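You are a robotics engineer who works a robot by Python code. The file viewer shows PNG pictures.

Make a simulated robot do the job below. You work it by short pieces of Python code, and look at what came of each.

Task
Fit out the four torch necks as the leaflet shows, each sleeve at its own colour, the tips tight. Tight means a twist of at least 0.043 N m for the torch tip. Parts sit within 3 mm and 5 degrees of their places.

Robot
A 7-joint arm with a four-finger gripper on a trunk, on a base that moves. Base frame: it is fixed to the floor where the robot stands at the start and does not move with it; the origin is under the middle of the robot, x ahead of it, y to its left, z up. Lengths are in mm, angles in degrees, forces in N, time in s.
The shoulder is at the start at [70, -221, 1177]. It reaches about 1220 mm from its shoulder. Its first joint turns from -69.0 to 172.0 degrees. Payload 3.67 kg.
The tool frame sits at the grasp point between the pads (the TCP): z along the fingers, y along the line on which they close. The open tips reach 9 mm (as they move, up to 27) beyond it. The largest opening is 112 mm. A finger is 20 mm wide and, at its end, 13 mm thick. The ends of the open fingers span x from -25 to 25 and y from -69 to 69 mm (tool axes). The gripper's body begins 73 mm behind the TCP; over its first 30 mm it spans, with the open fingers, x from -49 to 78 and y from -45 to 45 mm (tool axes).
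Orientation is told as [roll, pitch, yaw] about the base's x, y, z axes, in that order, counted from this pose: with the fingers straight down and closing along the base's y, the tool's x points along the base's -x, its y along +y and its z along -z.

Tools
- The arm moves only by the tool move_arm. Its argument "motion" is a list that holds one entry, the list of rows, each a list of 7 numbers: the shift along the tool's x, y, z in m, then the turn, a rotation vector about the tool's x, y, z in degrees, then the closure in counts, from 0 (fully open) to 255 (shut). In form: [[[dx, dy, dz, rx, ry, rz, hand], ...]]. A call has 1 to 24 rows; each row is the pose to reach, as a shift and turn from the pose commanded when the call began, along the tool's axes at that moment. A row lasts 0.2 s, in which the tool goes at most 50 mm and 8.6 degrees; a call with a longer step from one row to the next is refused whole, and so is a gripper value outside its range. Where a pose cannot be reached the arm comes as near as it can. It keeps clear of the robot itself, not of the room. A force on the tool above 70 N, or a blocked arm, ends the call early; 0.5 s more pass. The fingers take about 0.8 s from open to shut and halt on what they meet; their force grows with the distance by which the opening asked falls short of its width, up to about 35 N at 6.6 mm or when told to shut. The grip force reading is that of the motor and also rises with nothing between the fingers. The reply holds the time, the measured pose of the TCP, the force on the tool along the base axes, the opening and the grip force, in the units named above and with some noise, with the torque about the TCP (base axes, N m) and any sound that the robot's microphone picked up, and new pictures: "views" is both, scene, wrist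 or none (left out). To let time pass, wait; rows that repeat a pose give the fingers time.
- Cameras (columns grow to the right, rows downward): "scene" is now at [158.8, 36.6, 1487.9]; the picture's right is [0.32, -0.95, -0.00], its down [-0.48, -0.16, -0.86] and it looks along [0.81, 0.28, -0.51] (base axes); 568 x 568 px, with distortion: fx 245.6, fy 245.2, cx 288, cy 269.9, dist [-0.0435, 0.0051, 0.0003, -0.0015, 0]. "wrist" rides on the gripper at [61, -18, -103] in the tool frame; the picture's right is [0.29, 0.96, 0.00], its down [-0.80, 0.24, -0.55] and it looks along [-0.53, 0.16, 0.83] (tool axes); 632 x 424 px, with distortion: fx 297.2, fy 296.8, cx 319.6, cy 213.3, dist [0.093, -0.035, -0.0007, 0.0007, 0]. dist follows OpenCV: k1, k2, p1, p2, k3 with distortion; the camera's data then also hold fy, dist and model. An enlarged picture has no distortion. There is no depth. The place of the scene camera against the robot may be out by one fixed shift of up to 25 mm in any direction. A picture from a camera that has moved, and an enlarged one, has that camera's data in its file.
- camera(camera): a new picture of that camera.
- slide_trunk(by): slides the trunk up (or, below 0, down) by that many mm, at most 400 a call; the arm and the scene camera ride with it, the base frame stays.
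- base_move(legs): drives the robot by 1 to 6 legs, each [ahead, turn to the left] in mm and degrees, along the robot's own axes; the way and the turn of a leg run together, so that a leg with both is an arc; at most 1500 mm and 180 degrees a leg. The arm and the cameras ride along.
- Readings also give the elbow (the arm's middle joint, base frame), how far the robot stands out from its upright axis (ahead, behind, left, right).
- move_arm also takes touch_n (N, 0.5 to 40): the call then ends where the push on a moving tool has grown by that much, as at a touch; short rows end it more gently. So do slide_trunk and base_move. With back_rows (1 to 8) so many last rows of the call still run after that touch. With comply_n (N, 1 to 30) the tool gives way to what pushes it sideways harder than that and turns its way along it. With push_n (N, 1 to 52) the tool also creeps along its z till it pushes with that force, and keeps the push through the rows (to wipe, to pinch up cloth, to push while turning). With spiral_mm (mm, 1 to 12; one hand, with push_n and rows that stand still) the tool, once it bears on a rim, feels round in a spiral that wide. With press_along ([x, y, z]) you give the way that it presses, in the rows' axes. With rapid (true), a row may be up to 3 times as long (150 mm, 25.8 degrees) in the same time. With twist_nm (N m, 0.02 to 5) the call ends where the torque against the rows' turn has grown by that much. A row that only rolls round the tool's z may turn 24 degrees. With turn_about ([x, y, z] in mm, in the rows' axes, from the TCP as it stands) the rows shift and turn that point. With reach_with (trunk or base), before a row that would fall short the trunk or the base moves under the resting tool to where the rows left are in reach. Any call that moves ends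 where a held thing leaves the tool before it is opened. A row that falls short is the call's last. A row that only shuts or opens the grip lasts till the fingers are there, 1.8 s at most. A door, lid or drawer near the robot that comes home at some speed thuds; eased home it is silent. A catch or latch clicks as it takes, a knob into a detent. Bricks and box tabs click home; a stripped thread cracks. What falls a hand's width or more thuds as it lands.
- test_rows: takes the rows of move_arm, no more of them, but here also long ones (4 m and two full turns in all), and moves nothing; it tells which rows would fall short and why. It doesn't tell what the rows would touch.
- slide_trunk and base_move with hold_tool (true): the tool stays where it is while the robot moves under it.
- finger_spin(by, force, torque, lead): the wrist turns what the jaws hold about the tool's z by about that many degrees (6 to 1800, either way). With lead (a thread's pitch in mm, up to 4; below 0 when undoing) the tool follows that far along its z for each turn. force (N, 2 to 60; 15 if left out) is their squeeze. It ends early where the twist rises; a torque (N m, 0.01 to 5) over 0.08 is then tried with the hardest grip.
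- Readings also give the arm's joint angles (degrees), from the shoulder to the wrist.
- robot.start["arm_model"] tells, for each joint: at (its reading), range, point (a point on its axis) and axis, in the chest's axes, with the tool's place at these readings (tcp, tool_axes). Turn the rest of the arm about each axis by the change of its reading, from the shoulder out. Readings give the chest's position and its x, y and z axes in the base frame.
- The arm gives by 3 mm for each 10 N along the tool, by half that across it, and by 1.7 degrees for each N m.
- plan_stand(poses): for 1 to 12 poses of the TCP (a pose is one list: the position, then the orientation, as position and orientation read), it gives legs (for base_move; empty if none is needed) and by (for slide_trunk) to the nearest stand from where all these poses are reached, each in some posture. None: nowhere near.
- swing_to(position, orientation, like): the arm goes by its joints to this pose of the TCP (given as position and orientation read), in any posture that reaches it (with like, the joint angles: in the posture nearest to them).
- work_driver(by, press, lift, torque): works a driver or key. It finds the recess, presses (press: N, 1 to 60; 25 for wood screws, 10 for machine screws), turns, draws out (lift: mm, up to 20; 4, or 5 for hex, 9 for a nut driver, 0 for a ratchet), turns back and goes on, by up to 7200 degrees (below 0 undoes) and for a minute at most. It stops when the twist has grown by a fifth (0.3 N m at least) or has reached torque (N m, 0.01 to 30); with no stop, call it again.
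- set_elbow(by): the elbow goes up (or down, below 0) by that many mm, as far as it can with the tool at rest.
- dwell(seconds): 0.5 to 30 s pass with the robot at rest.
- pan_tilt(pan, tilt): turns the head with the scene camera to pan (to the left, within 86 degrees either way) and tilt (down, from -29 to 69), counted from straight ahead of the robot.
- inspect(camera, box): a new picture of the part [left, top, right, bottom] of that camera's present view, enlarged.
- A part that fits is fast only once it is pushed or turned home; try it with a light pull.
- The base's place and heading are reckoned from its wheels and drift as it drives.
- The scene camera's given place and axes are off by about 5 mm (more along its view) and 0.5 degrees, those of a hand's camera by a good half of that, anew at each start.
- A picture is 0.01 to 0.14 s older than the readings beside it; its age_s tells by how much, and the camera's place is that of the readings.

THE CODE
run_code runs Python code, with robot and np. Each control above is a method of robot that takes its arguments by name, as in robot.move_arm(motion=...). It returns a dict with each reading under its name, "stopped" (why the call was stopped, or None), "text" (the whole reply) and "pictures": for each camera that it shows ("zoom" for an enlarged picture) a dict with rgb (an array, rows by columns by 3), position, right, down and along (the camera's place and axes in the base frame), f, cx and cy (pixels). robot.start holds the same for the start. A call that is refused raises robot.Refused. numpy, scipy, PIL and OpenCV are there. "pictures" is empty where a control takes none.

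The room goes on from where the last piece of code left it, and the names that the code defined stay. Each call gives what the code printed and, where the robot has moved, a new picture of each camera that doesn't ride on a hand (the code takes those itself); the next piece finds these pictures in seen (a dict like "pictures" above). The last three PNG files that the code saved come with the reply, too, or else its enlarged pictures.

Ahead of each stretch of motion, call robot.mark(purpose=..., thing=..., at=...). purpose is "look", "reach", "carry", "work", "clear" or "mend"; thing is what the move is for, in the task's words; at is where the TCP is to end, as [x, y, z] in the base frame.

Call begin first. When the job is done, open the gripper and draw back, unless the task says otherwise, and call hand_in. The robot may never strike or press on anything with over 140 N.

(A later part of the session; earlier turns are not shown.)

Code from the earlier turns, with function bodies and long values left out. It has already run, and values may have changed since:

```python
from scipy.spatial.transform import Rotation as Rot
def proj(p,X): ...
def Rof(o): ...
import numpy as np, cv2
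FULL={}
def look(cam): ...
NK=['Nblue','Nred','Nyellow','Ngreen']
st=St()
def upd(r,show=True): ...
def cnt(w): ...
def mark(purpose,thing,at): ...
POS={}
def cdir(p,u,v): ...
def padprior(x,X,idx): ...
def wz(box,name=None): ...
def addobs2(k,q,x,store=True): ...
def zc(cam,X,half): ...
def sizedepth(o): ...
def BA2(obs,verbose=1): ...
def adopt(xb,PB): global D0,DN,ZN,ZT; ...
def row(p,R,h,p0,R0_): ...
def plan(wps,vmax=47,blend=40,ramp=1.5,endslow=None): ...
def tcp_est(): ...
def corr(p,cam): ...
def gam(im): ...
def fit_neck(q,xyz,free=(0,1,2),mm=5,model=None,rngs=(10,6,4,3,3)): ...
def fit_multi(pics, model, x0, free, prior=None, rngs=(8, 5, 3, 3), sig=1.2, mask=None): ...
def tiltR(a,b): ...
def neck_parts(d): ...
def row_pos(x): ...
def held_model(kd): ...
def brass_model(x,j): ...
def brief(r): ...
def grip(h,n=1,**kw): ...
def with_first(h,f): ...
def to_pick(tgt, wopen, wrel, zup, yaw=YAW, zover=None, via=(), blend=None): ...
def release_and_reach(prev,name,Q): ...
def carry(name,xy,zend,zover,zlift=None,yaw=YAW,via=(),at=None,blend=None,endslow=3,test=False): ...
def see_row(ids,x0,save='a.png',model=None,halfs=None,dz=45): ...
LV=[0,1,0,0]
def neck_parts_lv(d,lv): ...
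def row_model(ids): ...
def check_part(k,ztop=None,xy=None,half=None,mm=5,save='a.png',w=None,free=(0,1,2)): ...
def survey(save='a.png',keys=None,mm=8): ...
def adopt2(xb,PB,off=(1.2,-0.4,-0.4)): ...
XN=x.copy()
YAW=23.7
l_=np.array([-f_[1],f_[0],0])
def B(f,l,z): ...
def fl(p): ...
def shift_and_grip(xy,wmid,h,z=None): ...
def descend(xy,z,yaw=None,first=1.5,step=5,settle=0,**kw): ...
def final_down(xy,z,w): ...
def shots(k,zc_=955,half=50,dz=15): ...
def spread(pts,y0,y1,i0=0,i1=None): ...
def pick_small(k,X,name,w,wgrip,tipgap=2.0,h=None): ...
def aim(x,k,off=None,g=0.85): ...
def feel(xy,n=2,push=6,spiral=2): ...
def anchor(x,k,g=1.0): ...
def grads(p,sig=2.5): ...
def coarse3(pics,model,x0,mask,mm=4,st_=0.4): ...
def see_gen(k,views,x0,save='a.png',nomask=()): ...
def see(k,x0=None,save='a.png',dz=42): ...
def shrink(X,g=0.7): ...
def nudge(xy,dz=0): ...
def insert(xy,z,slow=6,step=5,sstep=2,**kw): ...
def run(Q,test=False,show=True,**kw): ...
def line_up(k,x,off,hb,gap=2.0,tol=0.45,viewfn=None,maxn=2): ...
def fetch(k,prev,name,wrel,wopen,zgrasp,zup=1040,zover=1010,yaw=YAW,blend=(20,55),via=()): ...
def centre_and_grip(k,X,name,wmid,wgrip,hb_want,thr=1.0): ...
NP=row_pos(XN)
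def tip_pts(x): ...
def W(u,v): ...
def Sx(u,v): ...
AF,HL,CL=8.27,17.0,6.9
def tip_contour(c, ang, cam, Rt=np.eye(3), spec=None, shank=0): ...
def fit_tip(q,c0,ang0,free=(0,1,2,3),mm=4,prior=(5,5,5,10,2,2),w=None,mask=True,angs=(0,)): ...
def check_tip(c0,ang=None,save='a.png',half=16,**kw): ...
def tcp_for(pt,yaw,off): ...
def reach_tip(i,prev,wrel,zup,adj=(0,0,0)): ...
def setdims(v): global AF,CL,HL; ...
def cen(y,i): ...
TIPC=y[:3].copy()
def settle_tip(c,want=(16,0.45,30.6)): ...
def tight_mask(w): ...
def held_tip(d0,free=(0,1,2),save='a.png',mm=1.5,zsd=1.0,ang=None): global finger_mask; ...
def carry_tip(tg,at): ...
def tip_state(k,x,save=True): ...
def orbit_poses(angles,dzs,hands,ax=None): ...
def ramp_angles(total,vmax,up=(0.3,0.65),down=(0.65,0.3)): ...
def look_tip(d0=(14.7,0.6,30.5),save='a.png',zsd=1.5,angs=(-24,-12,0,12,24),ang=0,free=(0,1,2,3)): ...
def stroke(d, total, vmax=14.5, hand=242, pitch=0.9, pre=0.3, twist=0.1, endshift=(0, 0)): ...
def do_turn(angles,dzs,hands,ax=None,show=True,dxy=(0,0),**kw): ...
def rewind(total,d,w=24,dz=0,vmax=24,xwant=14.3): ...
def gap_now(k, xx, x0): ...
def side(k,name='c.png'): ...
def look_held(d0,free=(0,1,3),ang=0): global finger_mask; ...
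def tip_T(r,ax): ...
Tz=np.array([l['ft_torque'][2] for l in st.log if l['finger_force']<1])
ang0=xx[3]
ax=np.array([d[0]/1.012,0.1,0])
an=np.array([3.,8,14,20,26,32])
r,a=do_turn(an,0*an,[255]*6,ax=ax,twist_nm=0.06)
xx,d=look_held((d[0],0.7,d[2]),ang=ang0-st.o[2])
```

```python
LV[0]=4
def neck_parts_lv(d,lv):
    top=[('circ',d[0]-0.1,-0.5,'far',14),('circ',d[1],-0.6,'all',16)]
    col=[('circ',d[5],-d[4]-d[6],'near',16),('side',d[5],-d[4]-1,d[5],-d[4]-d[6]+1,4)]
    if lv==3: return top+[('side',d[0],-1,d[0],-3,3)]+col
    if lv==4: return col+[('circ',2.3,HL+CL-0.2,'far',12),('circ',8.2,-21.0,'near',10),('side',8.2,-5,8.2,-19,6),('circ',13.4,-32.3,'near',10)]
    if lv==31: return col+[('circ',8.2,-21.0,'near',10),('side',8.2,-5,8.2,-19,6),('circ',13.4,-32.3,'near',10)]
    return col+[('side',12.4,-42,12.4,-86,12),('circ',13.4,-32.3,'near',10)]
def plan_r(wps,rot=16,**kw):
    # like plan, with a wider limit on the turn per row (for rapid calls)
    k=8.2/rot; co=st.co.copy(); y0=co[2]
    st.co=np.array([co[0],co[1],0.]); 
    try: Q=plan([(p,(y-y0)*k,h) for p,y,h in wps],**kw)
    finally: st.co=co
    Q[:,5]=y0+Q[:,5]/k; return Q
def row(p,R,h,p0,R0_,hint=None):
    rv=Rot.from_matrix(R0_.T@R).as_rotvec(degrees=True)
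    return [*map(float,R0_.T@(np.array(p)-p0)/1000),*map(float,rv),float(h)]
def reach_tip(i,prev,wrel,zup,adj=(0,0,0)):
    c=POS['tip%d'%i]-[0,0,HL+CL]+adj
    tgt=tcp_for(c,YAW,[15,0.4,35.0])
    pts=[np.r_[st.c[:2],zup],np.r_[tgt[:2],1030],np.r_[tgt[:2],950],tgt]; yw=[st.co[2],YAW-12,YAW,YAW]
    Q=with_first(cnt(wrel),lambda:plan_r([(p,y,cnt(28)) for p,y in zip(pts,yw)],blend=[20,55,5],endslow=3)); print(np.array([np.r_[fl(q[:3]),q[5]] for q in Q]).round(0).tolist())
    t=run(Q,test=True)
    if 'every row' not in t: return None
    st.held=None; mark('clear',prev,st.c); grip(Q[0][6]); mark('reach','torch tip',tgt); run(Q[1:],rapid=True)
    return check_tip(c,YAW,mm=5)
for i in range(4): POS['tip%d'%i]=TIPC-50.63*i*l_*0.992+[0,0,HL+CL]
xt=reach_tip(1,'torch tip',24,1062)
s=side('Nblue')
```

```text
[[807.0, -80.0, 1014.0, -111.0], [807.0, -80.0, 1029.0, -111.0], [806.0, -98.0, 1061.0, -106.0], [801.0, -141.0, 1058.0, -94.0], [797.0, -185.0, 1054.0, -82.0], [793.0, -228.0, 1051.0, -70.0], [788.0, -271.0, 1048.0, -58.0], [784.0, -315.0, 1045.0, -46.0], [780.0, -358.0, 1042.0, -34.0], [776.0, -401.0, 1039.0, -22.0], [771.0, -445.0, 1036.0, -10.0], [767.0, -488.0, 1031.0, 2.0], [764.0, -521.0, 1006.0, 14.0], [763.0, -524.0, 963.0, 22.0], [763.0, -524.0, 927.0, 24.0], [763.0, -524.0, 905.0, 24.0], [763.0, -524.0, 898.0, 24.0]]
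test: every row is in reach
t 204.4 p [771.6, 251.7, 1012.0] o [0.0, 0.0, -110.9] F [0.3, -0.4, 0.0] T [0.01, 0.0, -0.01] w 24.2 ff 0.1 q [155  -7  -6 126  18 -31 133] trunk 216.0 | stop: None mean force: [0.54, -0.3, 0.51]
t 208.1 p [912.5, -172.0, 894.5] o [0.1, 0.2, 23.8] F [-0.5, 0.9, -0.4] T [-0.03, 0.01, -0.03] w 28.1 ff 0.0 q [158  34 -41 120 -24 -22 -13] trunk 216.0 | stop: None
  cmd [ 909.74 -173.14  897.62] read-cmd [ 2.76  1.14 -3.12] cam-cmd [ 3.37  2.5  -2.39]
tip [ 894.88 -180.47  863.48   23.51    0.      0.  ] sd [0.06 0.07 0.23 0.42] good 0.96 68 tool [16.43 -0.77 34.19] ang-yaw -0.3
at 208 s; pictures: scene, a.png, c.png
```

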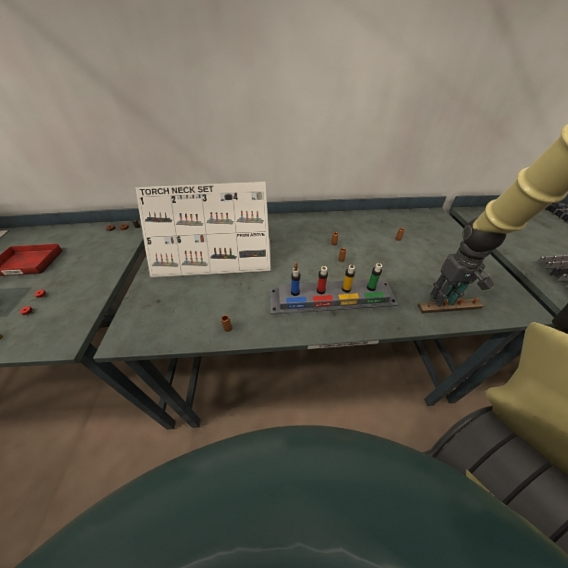

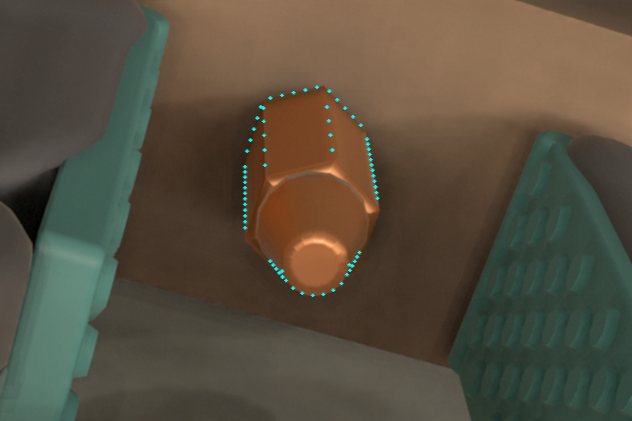

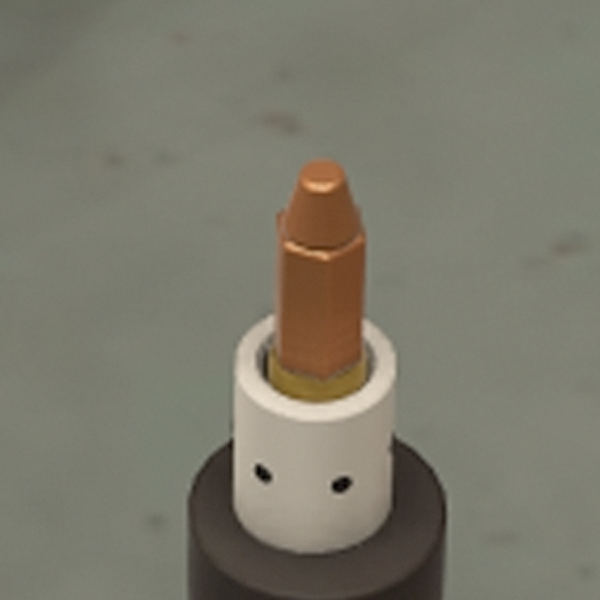

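```python
def take_tip(xt):
    x1=settle_tip(xt[:3],want=(15.2,0.65,30.6)); d1=st.R.T@(x1[:3]-st.c)
    if not(abs(d1[1]-0.65)<1.4 and d1[2]>29): print('not gripping'); return None
    grip(255)
    x2,d2=held_tip([d1[0]-0.3,0.75,d1[2]],free=(0,1,3),save='c.png'); return d2
YS=201.0
def carry_tip(k,DT,adj=(0,0,0)):
    n=NP[k]+adj; tg=tcp_for(n+[0,0,11.5],YS,DT); c=st.c.copy()
    pts=[c+[0,0,22],np.r_[c[:2],1046],np.r_[tg[:2],1047],tg]; yw=[st.co[2],YAW+45,YS,YS]
    Q=plan_r([(p,y,None) for p,y in zip(pts,yw)],blend=[5,70,14],ramp=2.5,endslow=3); t=run(Q,test=True)
    if 'every row' in t: mark('carry','torch tip',tg-[0,0,7.5]); return run(Q,rapid=True)
def see_back(k,x0,save='a.png'):
    f=corr(look('wrist'),'wrist'); views=[]; j=NK.index(k)
    for i in range(4):
        c=row_pos(x0)[NK[i]]
        if (c-f['position'])@f['along']<30 or abs(i-j)>2: continue
        cc=np.array([c,c-[0,0,90]])-f['position']; an=np.degrees(np.arccos((cc@f['along'])/np.linalg.norm(cc,axis=1)))
        U=proj(f,np.array([c,c-[0,0,90]]))
        if ((U[:,0]>5)&(U[:,0]<627)&(U[:,1]>5)&(U[:,1]<400)&(an<56)).any(): views.append((i,45 if i==j else 38,32 if i==j else 46))
    return see_gen(k,views,x0,save=save)
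DT=take_tip(xt)
if DT is not None and 8.5<st.r['grip_width']<10.5:
    XN[:3]=[809.0,190.3,983.3]; NP=row_pos(XN)
    carry_tip('Nred',DT)
    st.held=(DT[0],4.8,6,36)
    x=see_back('Nred',XN)
    x2,d2=held_tip(DT,free=(0,1,3),save='b.png')
```

```text
t 208.9 p [911.8, -172.8, 890.9] o [0.0, -0.2, 23.7] F [0.4, 0.0, 0.0] T [0.03, 0.03, 0.02] w 22.2 ff 0.1 q [158  35 -41 121 -24 -21 -13] trunk 216.0 | stop: None
  cmd [ 909.27 -174.61  894.03] read-cmd [ 2.53  1.81 -3.13] cam-cmd [ 3.14  2.62 -2.61]
tip [ 894.52 -180.48  863.8    23.28    0.      0.  ] sd [0.07 0.07 0.22 0.47] good 0.94 66 tool [15.97  0.56 30.18] ang-yaw -0.4
t 209.4 p [911.9, -172.3, 891.4] o [0.0, -0.2, 23.7] F [0.5, -0.2, 0.3] T [0.03, -0.02, -0.01] w 9.8 ff 34.4 q [158  35 -41 121 -24 -21 -13] trunk 216.0 | stop: None mean force: [-0.13, 0.23, 0.12]
tip [ 894.34 -180.53  863.8    23.38    0.      0.  ] sd [0.03 0.03 0.   0.54] good 0.97 36 tool [16.15  0.58 30.17] ang-yaw -0.3
test: every row is in reach
t 212.9 p [794.2, 185.4, 1023.4] o [-0.1, 0.1, -158.6] F [-0.5, 0.6, 0.5] T [0.0, -0.01, -0.01] w 9.8 ff 34.7 q [ 159   26    5  128  -44  -39 -130] trunk 216.0 | stop: None
  cmd [ 793.72  185.06 1024.97] read-cmd [ 0.48  0.34 -1.57] cam-cmd [-0.63 -1.09 -1.11]
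row [808.64 190.43 981.7   23.66  81.    -0.1    0.07] sd [0.06 0.07 0.08] [0.77, 0.93, 0.85, 0.95]
neck-cmd [ 14.92   5.37 -43.27] tool [15.77  0.52 43.3 ]
tip [ 809.06  190.49  994.83 -161.84    0.      0.  ] sd [0.04 0.03 0.   0.87] good 0.86 35 tool [16.21  0.59 30.18] ang-yaw -3.2
at 213 s; pictures: scene, c.png, b.png
```

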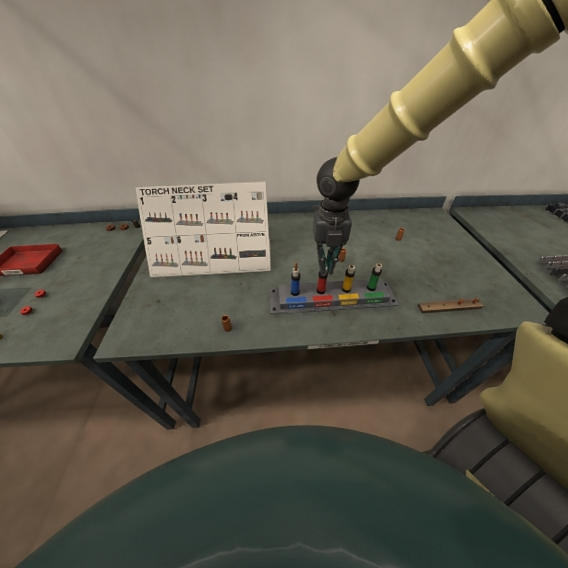

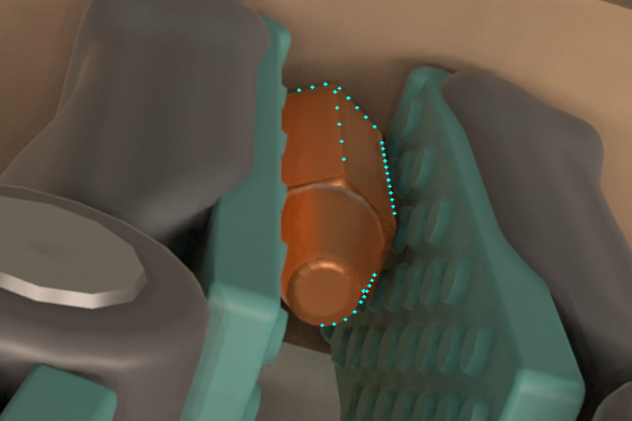

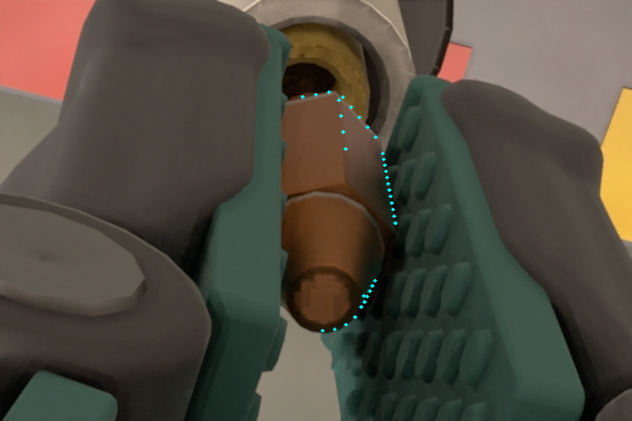

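```python
def set_tip(k,x,d2):
    gap=st.c[2]-d2[2]-x[2]
    zs=list(st.c[2]-np.arange(1,int((gap-6.5)/2.5)+1)*2.5); z=zs[-1] if zs else st.c[2]
    while z>x[2]+d2[2]+1.5: z-=1.25; zs.append(z)
    xy=aim(x,k,[d2[0],d2[1],0],0.8)
    r=run(np.array([np.r_[xy,zz,st.co,st.hand] for zz in zs]),touch_n=4)
    x=see_back(k,x,save=None); x2,d=held_tip(d2,free=(0,1,3),save='b.png')
    print('gap',round(x2[2]-x[2],2),'lateral (tool)',(st.R.T@(x2[:3]-row_pos(x)[k]))[:2]); side(k); return x,d
x,d=set_tip('Nred',x,d2)
def test_turn(total,ax):
    an=np.linspace(0,total,19)[1:]; rows=[]
    for a,(p,Rn,h) in zip(an,orbit_poses(an,0*an,[st.hand]*18,ax)):
        rw=row(p,Rn,h,st.c,Rof(st.co)); rw[3:6]=[0,0,float(a)]; rows.append(rw)
    return robot.test_rows(motion=[rows])['text']
print(test_turn(340,np.array([16,0,0.]))); print([l for l in st.r['text'].split('\n') if 'allow' in l])
```

```text
t 214.5 p [792.8, 184.9, 1016.1] o [-0.1, 0.1, -158.7] F [-1.0, 2.3, 0.7] T [0.05, 0.06, 0.03] w 9.8 ff 34.9 q [ 158   26    5  128  -44  -38 -130] trunk 216.0 | stop: stopped in row 6: the force on the tool changed by as much as was asked; the commanded pose now lies on the row's line, as far along as the tool got
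  cmd [ 793.4   185.06 1017.27] read-cmd [-0.6  -0.16 -1.17] cam-cmd [ 0.11 -0.91 -1.51]
row [808.75 190.68 982.48  23.6   81.    -0.13  -0.01] sd [0.06 0.07 0.08] [0.72, 0.92, 0.85, 0.93]
neck-cmd [ 15.35   5.62 -34.8 ] tool [16.28  0.4  34.83]
tip [ 808.7   190.42  987.13 -158.8     0.      0.  ] sd [0.02 0.02 0.   0.51] good 0.94 34 tool [16.15  0.61 30.17] ang-yaw -0.1
gap 4.65 lateral (tool) [-0.13  0.21]
every row is in reach
["joints allow a turn about the tool's z of: [200.0, -60.0]"]
at 214 s; pictures: scene, b.png, c.png
```

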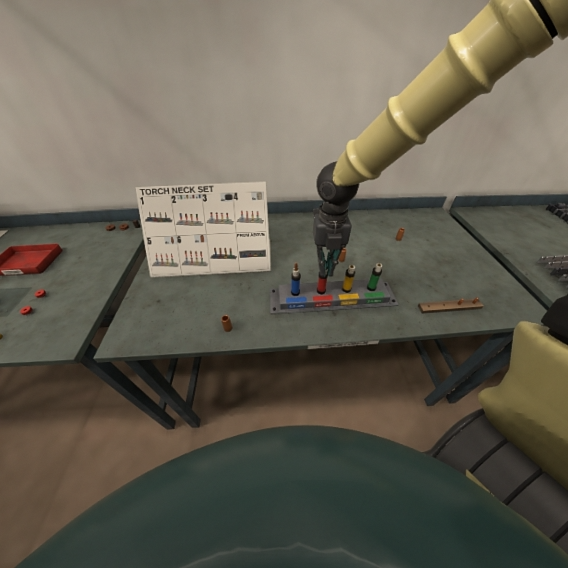

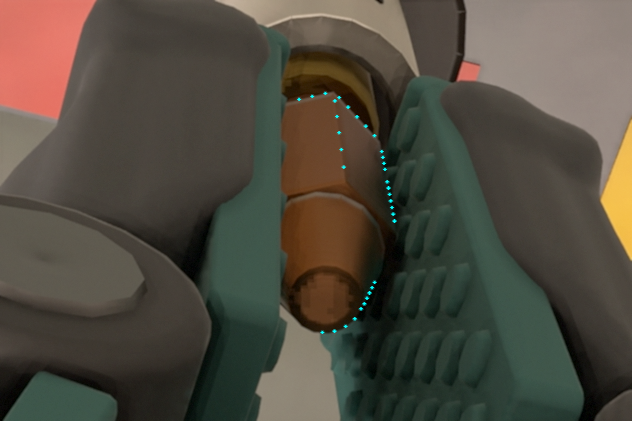

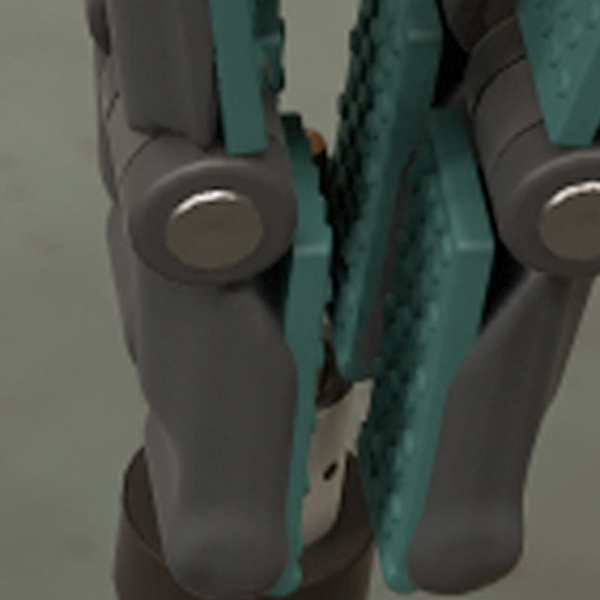

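```python
def first_stroke(k,d,total=336,pre=1.8):
    ax=np.array([d[0]/1.012,0.1,0])
    an=np.r_[2,7,15,26,26+np.arange(1,20)*(total-26-8)/19,total]
    mark('work','torch tip',tcp_for(NP[k],st.co[2]-total,d))
    r,a=do_turn(an,pre+an/360*0.8,[255]*len(an),ax=ax,rapid=True,twist_nm=0.1)
    xx,d=look_held((d[0]-0.3,0.7,d[2]))
    x0=XN.copy(); x0[:3]+=xx[:3]-[0,0,3.2]-row_pos(x0)[k]
    xr=see_back(k,x0,save='b.png'); print('gap',round(xx[2]-xr[2],2),'lateral (tool)',(st.R.T@(xx[:3]-row_pos(xr)[k]))[:2])
    return r,a,xx,d
r,a,xx,d=first_stroke('Nred',d); TURNED=a
```

```text
t 219.7 p [796.4, 180.7, 1013.7] o [0.4, 0.3, -134.7] F [-0.5, 1.9, 4.9] T [0.06, 0.03, 0.02] w 9.8 ff 34.9 q [153 -14 -19 128  37 -34 130] trunk 216.0 | stop: None
  turned 336.0 yaw -135.0 cmd [ 796.98  179.47 1014.73] read-cmd [-0.58  1.23 -1.03] F tool [ 1.02 -1.66 -4.91] T about tip [-0.04  0.07 -0.01]
tip [ 808.99  190.45  984.64 -133.13    0.      0.  ] sd [0.02 0.03 0.   0.63] good 0.97 36 tool [16.1   0.6  30.18] ang-yaw 1.6
row [808.99 190.56 981.31  23.7   81.    -0.01  -0.01] sd [0.11 0.12 0.15] [0.91, 0.8, 0.87]
neck-cmd [ 12.01  11.09 -33.42] tool [16.15  0.5  33.51]
gap 3.33 lateral (tool) [-0.06  0.1 ]
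at 220 s; pictures: scene, a.png, b.png
```

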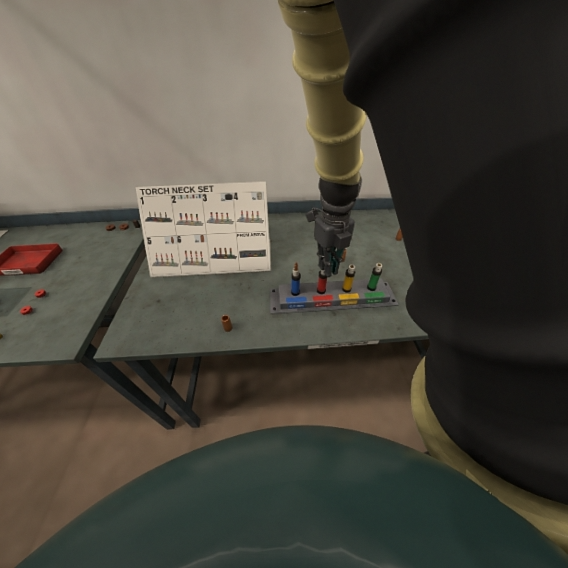

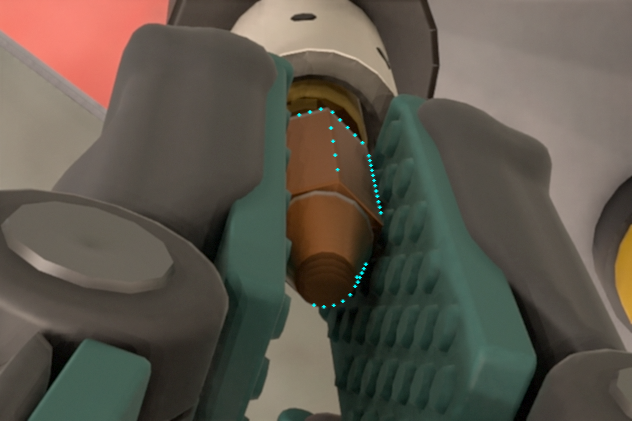

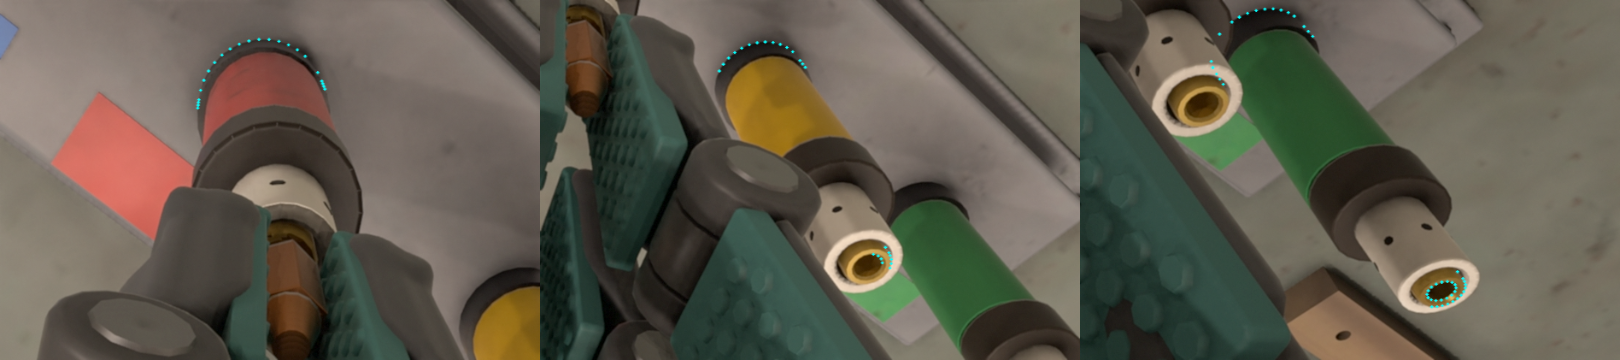

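```python
def next_stroke(d,total=378,twist=0.1,vmax=17.2,dz=0.0):
    t=test_turn(-total,np.array([d[0],0,0.]))
    if 'every row' not in t: print(t); return None
    r,a=rewind(total,d,dz=dz,vmax=25)
    xx,d=look_tip((14.3,0.6,30.3)); lag0=(xx[3]-st.o[2])
    (r,a),ax=stroke(d,total,vmax=vmax,hand=255,pitch=1.0,pre=0.1,twist=twist)
    xx,d=look_held((d[0]-0.3,0.7,30.4),ang=lag0); print('   slip',round((xx[3]-st.o[2]-lag0+30)%60-30,1))
    return r,a,xx,d
for n in range(2):
    out=next_stroke(d,dz=-0.8 if n==0 else 0)
    if out is None: break
    r,a,xx,d=out; TURNED+=a
    if r['stopped']: break
print(TURNED)
x0=XN.copy(); x0[:3]+=xx[:3]-[0,0,1.2]-row_pos(x0)['Nred']
xr=see_back('Nred',x0,save='b.png'); print('gap',round(xx[2]-xr[2],2))
```

```text
t 224.6 p [802.9, 178.0, 1014.1] o [-0.1, 0.0, -116.6] F [-0.8, 0.0, -0.2] T [0.02, -0.01, -0.01] w 24.5 ff 0.0 q [ 147   54   29  128  -71  -65 -152] trunk 216.0 | stop: None
  turned -378.0 yaw 243.0 cmd [ 801.8   178.12 1015.53] read-cmd [ 1.1  -0.12 -1.43] F tool [-0.36 -0.71  0.2 ] T about tip [ 0.02 -0.03 -0.02]
tip [ 809.19  191.26  986.54 -134.02    0.      0.  ] sd [0.02 0.11 0.28 0.45] good 0.99 68 tool [15.06  0.77 28.99] ang-yaw -17.4
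gripped w 9.6 ff 34.9 F [2.91 0.9  0.4 ]
t 230.8 p [798.8, 180.6, 1015.2] o [0.2, 0.4, -135.0] F [-0.3, 0.7, 3.6] T [-0.02, 0.0, -0.01] w 9.1 ff 34.3 q [153 -13 -18 128  36 -34 132] trunk 216.0 | stop: None
  turned 378.0 yaw -135.0 cmd [ 798.06  180.88 1015.59] read-cmd [ 0.74 -0.28 -0.39] F tool [ 0.31 -0.69 -3.6 ] T about tip [-0.07  0.03 -0.02]
tip [ 808.89  190.73  985.3  -149.58    0.      0.  ] sd [0.03 0.04 0.   0.76] good 0.91 22 tool [14.41  0.59 30.4 ] ang-yaw -14.6
   slip 2.8
t 235.4 p [803.4, 178.5, 1013.9] o [0.2, -0.1, -116.6] F [-0.1, -0.8, -0.2] T [0.01, 0.01, 0.0] w 24.2 ff 0.0 q [ 147   55   30  128  -71  -66 -152] trunk 216.0 | stop: None
  turned -378.0 yaw 243.0 cmd [ 801.69  178.33 1015.59] read-cmd [ 1.71  0.17 -1.69] F tool [-0.76  0.27  0.2 ] T about tip [0.03 0.01 0.  ]
tip [808.92 191.01 986.15 -89.88   0.     0.  ] sd [0.02 0.11 0.26 0.5 ] good 0.97 59 tool [14.62  0.69 29.42] ang-yaw 26.7
gripped w 9.7 ff 34.8 F [-3.89 -0.18 -0.29]
t 242.0 p [798.2, 181.4, 1013.1] o [0.0, -0.1, -135.3] F [-0.9, -3.1, 0.0] T [-0.1, 0.07, -0.04] w 9.7 ff 34.3 q [153 -12 -18 128  35 -34 133] trunk 216.0 | stop: None
  turned 378.0 yaw -135.0 cmd [ 798.05  181.02 1015.31] read-cmd [ 0.15  0.38 -2.21] F tool [-2.82  1.57  0.  ] T about tip [-0.03  0.05 -0.02]
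tip [ 809.12  191.03  984.88 -108.74    0.      0.  ] sd [0.03 0.03 0.   0.76] good 0.94 33 tool [14.96  0.67 30.4 ] ang-yaw 26.6
   slip -0.2
1092.0
row [809.32 191.19 983.5   23.66  81.    -0.02   0.21] sd [0.09 0.08 0.14] [0.84, 0.88, 0.79, 0.79]
neck-cmd [ 11.26  10.17 -31.81] tool [15.22  0.69 31.78]
gap 1.38
at 242 s; pictures: scene, a.png
```

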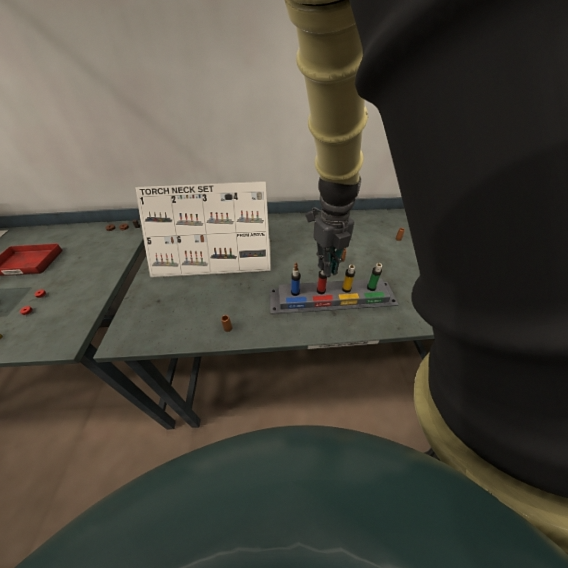

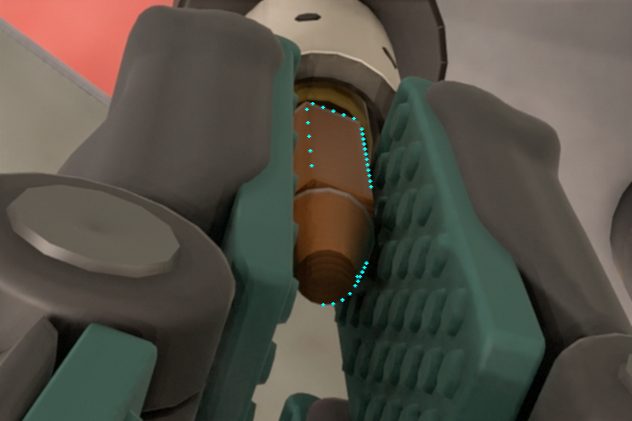

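```python
def last_stroke(d,back=380,total=392,twist=0.07):
    r,a=rewind(back,d,vmax=25)
    xx,d=look_tip((14.3,0.6,30.3)); lag0=(xx[3]-st.o[2])
    (r,a),ax=stroke(d,total,vmax=17.8,hand=255,pitch=1.0,pre=0.0,twist=twist)
    xx,d=look_held((d[0]-0.3,0.7,30.4),ang=lag0); print('   slip (mod 60)',round((xx[3]-st.o[2]-lag0+10)%60-10,1))
    return r,a,xx,d,ax
r,a,xx,d,ax=last_stroke(d); TURNED+=a; print(TURNED)
x0=XN.copy(); x0[:3]+=xx[:3]-[0,0,0.3]-row_pos(x0)['Nred']
xr=see_back('Nred',x0,save='b.png'); print('gap',round(xx[2]-xr[2],2))
```

```text
t 246.5 p [804.4, 179.0, 1011.1] o [0.0, 0.1, -114.5] F [-1.1, 0.0, 0.1] T [-0.04, 0.0, 0.0] w 24.1 ff 0.1 q [ 146   55   30  128  -72  -66 -154] trunk 216.0 | stop: None
  turned -380.0 yaw 245.0 cmd [ 802.51  178.64 1015.31] read-cmd [ 1.89  0.36 -4.21] F tool [-0.46 -1.   -0.1 ] T about tip [-0.04 -0.02 -0.01]
tip [ 808.09  190.33  985.35 -109.31    0.      0.  ] sd [0.02 0.11 0.26 0.47] good 0.99 68 tool [12.89  0.23 29.98] ang-yaw 5.2
gripped w 9.6 ff 34.7 F [-0.81 -1.06  0.6 ]
t 248.5 p [796.1, 185.3, 1012.7] o [-0.2, -0.2, -159.4] F [-0.7, 1.4, 2.3] T [0.05, 0.03, 0.04] w 9.6 ff 34.9 q [ 149   50   26  128  -69  -61 -109] trunk 216.0 | stop: stopped in row 5: the torque grew by the amount asked; the commanded pose is now the measured one
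  turned 44.9 yaw 200.1 cmd [ 795.99  185.86 1015.18] read-cmd [ 0.11 -0.56 -2.48] F tool [-0.17 -1.56 -2.29] T about tip [0.01 0.04 0.02]
tip [ 808.74  190.15  984.74 -153.8     0.      0.  ] sd [0.03 0.04 0.   1.08] good 0.97 32 tool [13.55  0.57 30.4 ] ang-yaw 5.6
   slip (mod 60) 0.4
1136.9
row [808.71 190.29 983.13  23.73  81.    -0.21   0.06] sd [0.06 0.07 0.08] [0.78, 0.79, 0.89, 0.92]
neck-cmd [ 12.72   4.43 -32.05] tool [13.58  0.44 32.  ]
gap 1.6
at 249 s; pictures: scene, a.png
```

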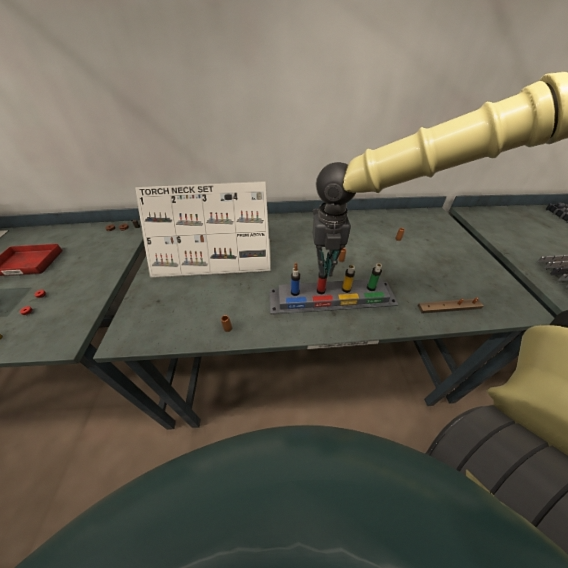

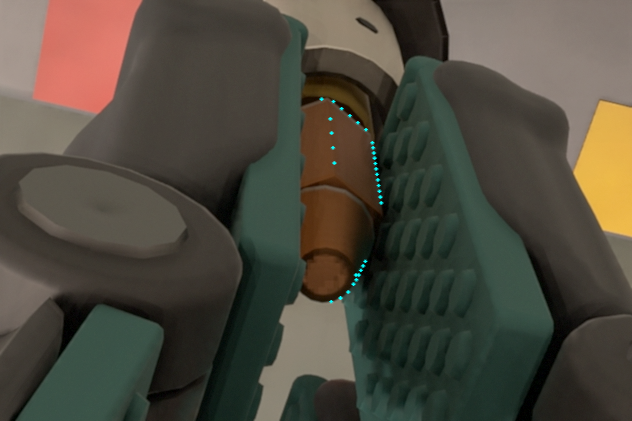

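```python
lag0=xx[3]-st.o[2]; ax=np.array([d[0]/1.012,0.1,0]); total=347
an=ramp_angles(total,16,up=(0.35,0.7),down=(0.5,))
r,a=do_turn(an,an/360*0.8,[255]*len(an),ax=ax,rapid=True,twist_nm=0.12); TURNED+=a; print(TURNED)
xx,d=look_held((d[0]-0.3,0.7,30.4),ang=lag0); print('   slip (mod 60)',round((xx[3]-st.o[2]-lag0+10)%60-10,1))
x0=XN.copy(); x0[:3]+=xx[:3]-[0,0,0.5]-row_pos(x0)['Nred']
xr=see_back('Nred',x0,save=None); print('gap',round(xx[2]-xr[2],2)); s=side('Nred')
```

```text
t 254.0 p [799.2, 184.1, 1012.3] o [0.0, -0.1, -146.1] F [1.8, -1.1, 0.0] T [-0.02, -0.02, 0.01] w 9.6 ff 34.9 q [152 -14 -19 128  38 -35 141] trunk 216.0 | stop: None
  turned 347.0 yaw -146.9 cmd [ 797.33  183.14 1014.41] read-cmd [ 1.87  0.96 -2.11] F tool [ 0.88  1.92 -0.  ] T about tip [0.   0.02 0.04]
1483.9
tip [ 807.89  189.53  983.99 -159.15    0.      0.  ] sd [0.03 0.04 0.   0.7 ] good 0.95 20 tool [12.38  0.59 30.4 ] ang-yaw -13.1
   slip (mod 60) 41.3
row [808.02 189.58 983.45  23.61  81.    -0.06   0.03] sd [0.05 0.07 0.08] [0.75, 0.92, 0.82, 0.93]
neck-cmd [ 10.69   6.44 -30.96] tool [12.52  0.62 30.94]
gap 0.54
at 254 s; pictures: scene, a.png, c.png
```

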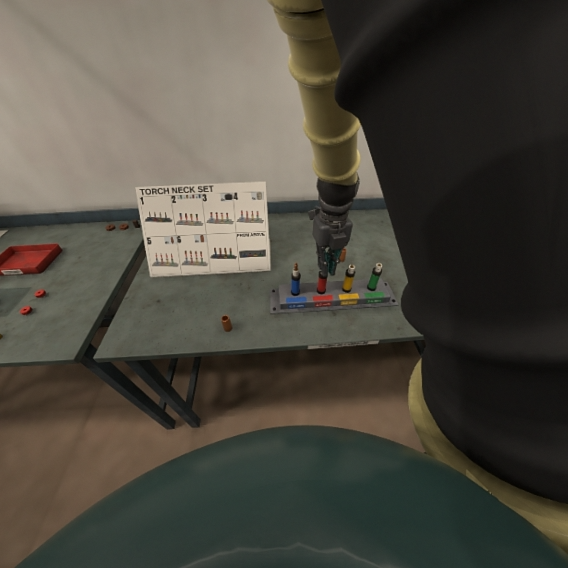

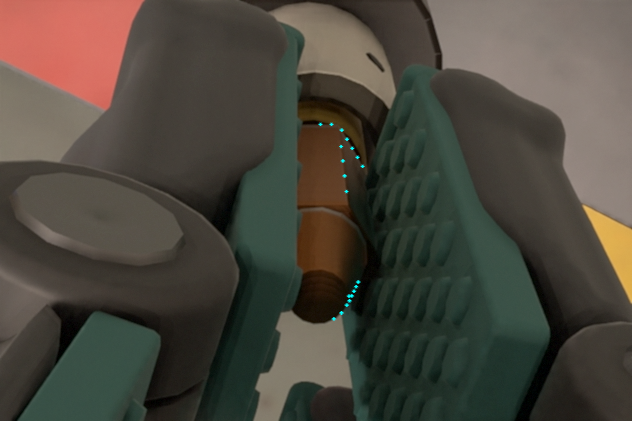

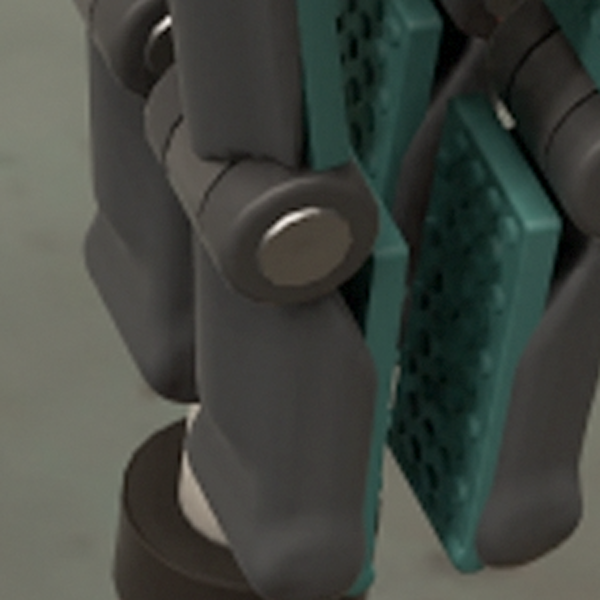

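```python
LV[1]=4
anchor(xr,'Nred',0.6)
xt=reach_tip(2,'torch tip',24,1062,adj=(-1.0,-1.0,0.8))
s=side('Nred','b.png')
```

```text
anchor [ 0.98  0.72 -0.15]
[[804.0, -153.0, 1014.0, -147.0], [804.0, -153.0, 1029.0, -147.0], [802.0, -172.0, 1061.0, -140.0], [798.0, -213.0, 1057.0, -124.0], [794.0, -253.0, 1054.0, -109.0], [790.0, -294.0, 1051.0, -94.0], [786.0, -335.0, 1048.0, -78.0], [782.0, -375.0, 1045.0, -63.0], [778.0, -416.0, 1042.0, -48.0], [774.0, -457.0, 1039.0, -33.0], [770.0, -498.0, 1036.0, -17.0], [766.0, -538.0, 1032.0, -2.0], [763.0, -570.0, 1010.0, 13.0], [762.0, -575.0, 966.0, 21.0], [762.0, -575.0, 928.0, 24.0], [762.0, -575.0, 906.0, 24.0], [762.0, -575.0, 898.0, 24.0]]
test: every row is in reach
t 254.6 p [798.9, 184.3, 1012.8] o [0.0, -0.1, -146.2] F [-0.6, -0.1, -0.4] T [0.02, 0.01, 0.0] w 23.9 ff 0.0 q [153 -14 -19 128  38 -35 141] trunk 216.0 | stop: None mean force: [1.2, -0.66, -1.46]
t 258.2 p [933.7, -218.1, 896.0] o [0.4, 0.0, 24.4] F [-1.1, 0.2, -0.1] T [0.01, -0.04, 0.03] w 27.8 ff 0.1 q [158  36 -45 116 -19 -24 -23] trunk 216.0 | stop: None
  cmd [ 928.92 -220.13  898.42] read-cmd [ 4.78  2.03 -2.42] cam-cmd [ 6.15  2.83 -2.38]
tip [ 911.6  -226.36  865.03   23.39    0.      0.  ] sd [0.06 0.07 0.24 0.44] good 0.93 69 tool [18.35  1.25 33.4 ] ang-yaw -1.0
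at 258 s; pictures: scene, a.png, b.png
```

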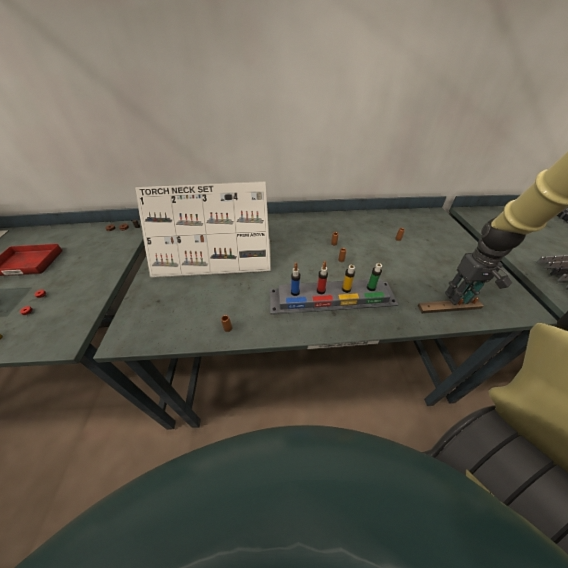

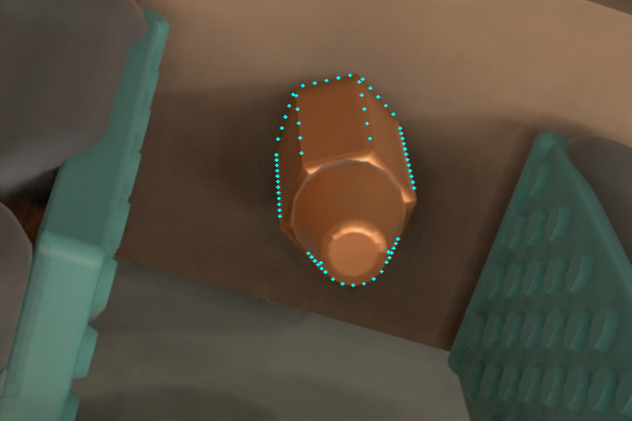

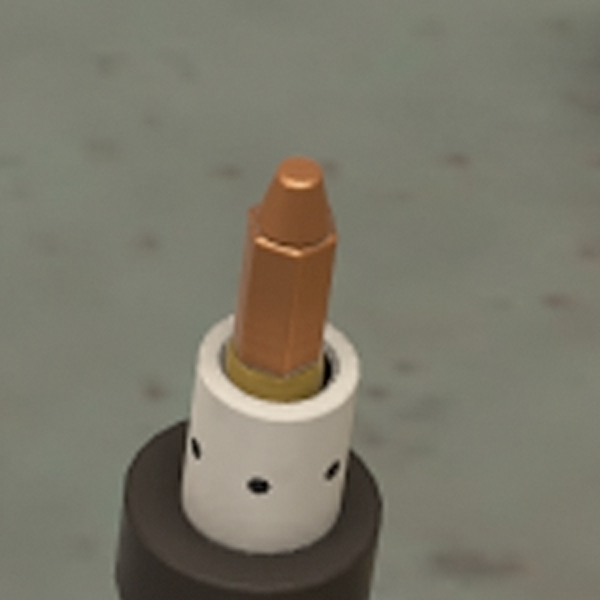

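```python
shift=tcp_est()-np.array([1.8,0.7,-2.3])-st.c; print(shift)
st.c=st.c+shift; st.co=np.array([0.2,0.0,24.35]); FULL.clear()
xt=check_tip(xt[:3]+shift,YAW,mm=1)
def settle_tip(c,want=(16,0.45,30.6)):
    o=np.array([0,0,YAW]); tgt=c-Rof(o)@np.array(want); tgt[:2]=st.c[:2]+0.85*(tgt[:2]-st.c[:2])
    mark('reach','torch tip',tgt)
    run(np.array([np.r_[(st.c+tgt)/2,o,cnt(25)],np.r_[tgt,o,cnt(22)]]))
    return check_tip(c,YAW,mm=2.5,save=None,prior=(5,5,0.6,10,2,2))
DT=take_tip(xt)
if DT is not None and 8.5<st.r['grip_width']<10.5:
    XN[:3]=[808.8,191.3,983.0]; NP=row_pos(XN)
    carry_tip('Nyellow',DT)
    st.held=(DT[0],4.8,6,36)
    x=see_back('Nyellow',XN)
    x2,d2=held_tip(DT,free=(0,1,3),save='b.png')
```

```text
[ 3.66  1.73 -0.1 ]
tip [ 915.25 -224.65  865.     23.33    0.      0.  ] sd [0.06 0.07 0.25 0.44] good 0.93 69 tool [18.37  1.24 33.33] ang-yaw -1.1
t 259.3 p [931.4, -220.3, 892.5] o [-0.1, 0.0, 23.9] F [0.1, 0.1, -0.3] T [0.04, -0.01, 0.01] w 21.8 ff 0.1 q [158  36 -45 116 -18 -24 -22] trunk 216.0 | stop: None
  cmd [ 929.9  -219.02  895.6 ] read-cmd [ 1.5  -1.28 -3.1 ] cam-cmd [ 1.21 -0.91 -3.13]
tip [ 916.15 -224.17  864.7    23.57    0.      0.  ] sd [0.07 0.07 0.23 0.37] good 0.99 69 tool [14.66  0.91 30.9 ] ang-yaw -0.3
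t 260.0 p [931.3, -219.9, 893.0] o [0.0, 0.0, 23.9] F [-0.5, 0.1, -0.3] T [-0.02, -0.01, 0.01] w 9.4 ff 35.1 q [158  36 -45 116 -18 -24 -22] trunk 216.0 | stop: None mean force: [-0.37, 0.36, 0.26]
tip [ 916.12 -224.1   864.7    24.72    0.      0.  ] sd [0.03 0.02 0.   0.55] good 0.87 23 tool [14.66  0.94 30.9 ] ang-yaw 0.8
test: every row is in reach
t 263.5 p [827.0, 113.7, 1021.8] o [0.0, 0.0, -158.8] F [-0.1, -0.1, 0.2] T [0.02, 0.02, 0.0] w 9.4 ff 34.7 q [ 163   25   -7  128  -38  -36 -144] trunk 216.0 | stop: None
  cmd [ 827.36  112.77 1025.4 ] read-cmd [-0.36  0.93 -3.6 ] cam-cmd [ 0.08 -0.06 -2.7 ]
row [808.31 190.56 984.12  23.67  81.     0.1    0.07] sd [0.05 0.05 0.07] [0.88, 0.82, 0.93, 0.91]
neck-cmd [ 13.46   3.61 -41.29] tool [13.86  1.5  41.29]
tip [ 841.5   117.27  994.5  -160.08    0.      0.  ] sd [0.03 0.03 0.   0.74] good 0.87 23 tool [14.81  0.92 30.9 ] ang-yaw -1.3
at 263 s; pictures: scene, c.png, b.png
```

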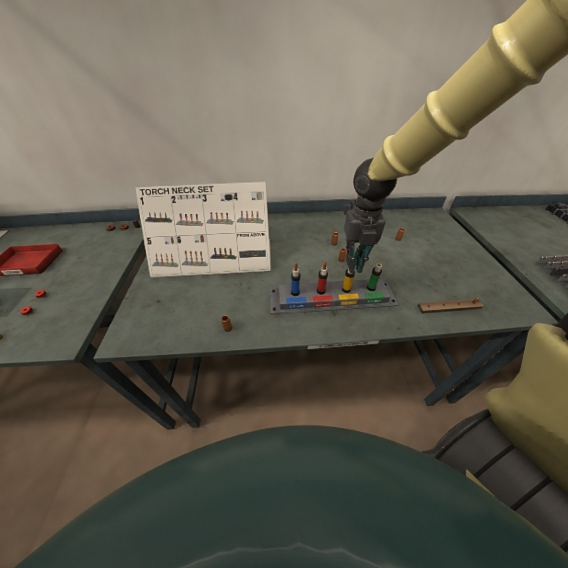

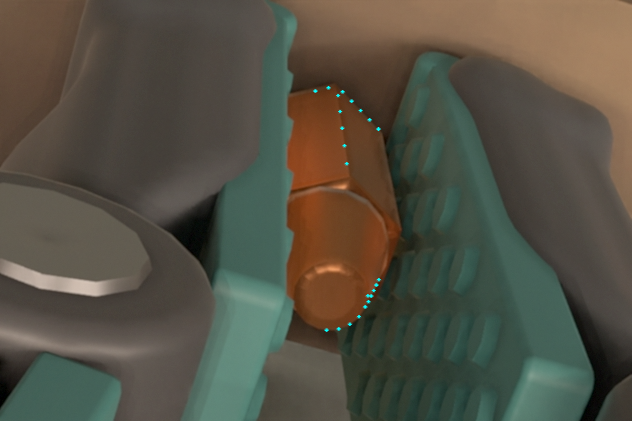

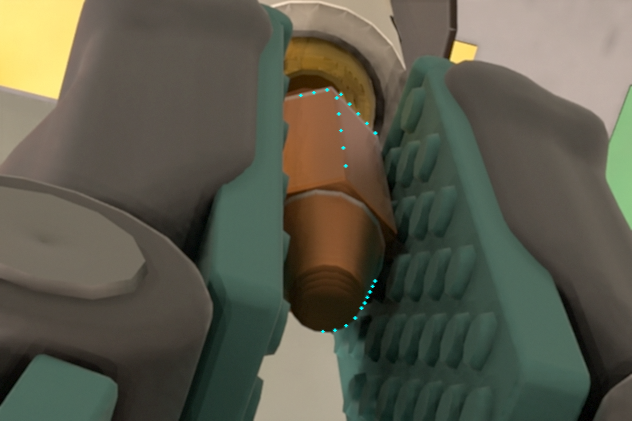

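```python
x,d=set_tip('Nyellow',x,d2)
lat=(st.R.T@(st.c+st.R@d-row_pos(x)['Nyellow']))[:2]; gap=st.c[2]-d[2]-x[2]
t=test_turn(340,np.array([d[0],0,0.])); print(t)
if np.linalg.norm(lat)<0.5 and gap<4.9 and 'every row' in t:
    r,a,xx,d=first_stroke('Nyellow',d,total=340); TURNED=a
```

```text
t 265.1 p [827.5, 113.1, 1015.5] o [0.0, 0.0, -158.8] F [-2.5, 0.7, 1.0] T [0.02, 0.05, 0.03] w 9.4 ff 34.9 q [ 162   25   -7  129  -38  -35 -144] trunk 216.0 | stop: stopped in row 6: the force on the tool changed by as much as was asked; the commanded pose now lies on the row's line, as far along as the tool got
  cmd [ 826.83  112.05 1019.6 ] read-cmd [ 0.67  1.05 -4.1 ] cam-cmd [ 1.22  0.95 -2.2 ]
row [808.15 190.56 984.64  23.72  81.     0.11   0.03] sd [0.05 0.05 0.07] [1.0, 0.83, 0.96, 0.95]
neck-cmd [ 13.91   4.35 -34.97] tool [14.54  0.98 34.97]
tip [ 840.65  116.62  988.7  -163.35    0.      0.  ] sd [0.03 0.03 0.   0.56] good 1.0 21 tool [14.54  0.74 30.9 ] ang-yaw -4.6
gap 4.06 lateral (tool) [ 0.   -0.24]
every row is in reach
t 270.3 p [830.5, 108.6, 1014.9] o [0.2, 0.0, -139.3] F [1.1, -0.4, 4.8] T [0.02, -0.05, -0.03] w 9.4 ff 34.8 q [149 -14 -31 129  45 -38 118] trunk 216.0 | stop: None
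  turned 340.0 yaw -139.0 cmd [ 829.37  107.76 1017.05] read-cmd [ 1.13  0.84 -2.15] F tool [ 0.57  1.04 -4.8 ] T about tip [-0.02  0.03 -0.01]
tip [ 840.74  116.39  986.15 -149.42    0.      0.  ] sd [0.04 0.04 0.   0.78] good 0.91 22 tool [14.25  0.76 30.9 ] ang-yaw -10.1
row [808.55 190.46 983.41  23.49  81.     0.16   0.04] sd [0.08 0.06 0.14] [0.67, 0.78, 0.98]
neck-cmd [ 11.47   8.42 -33.64] tool [14.19  0.98 33.65]
gap 2.74 lateral (tool) [ 0.06 -0.22]
at 270 s; pictures: scene, c.png, a.png, b.png
```

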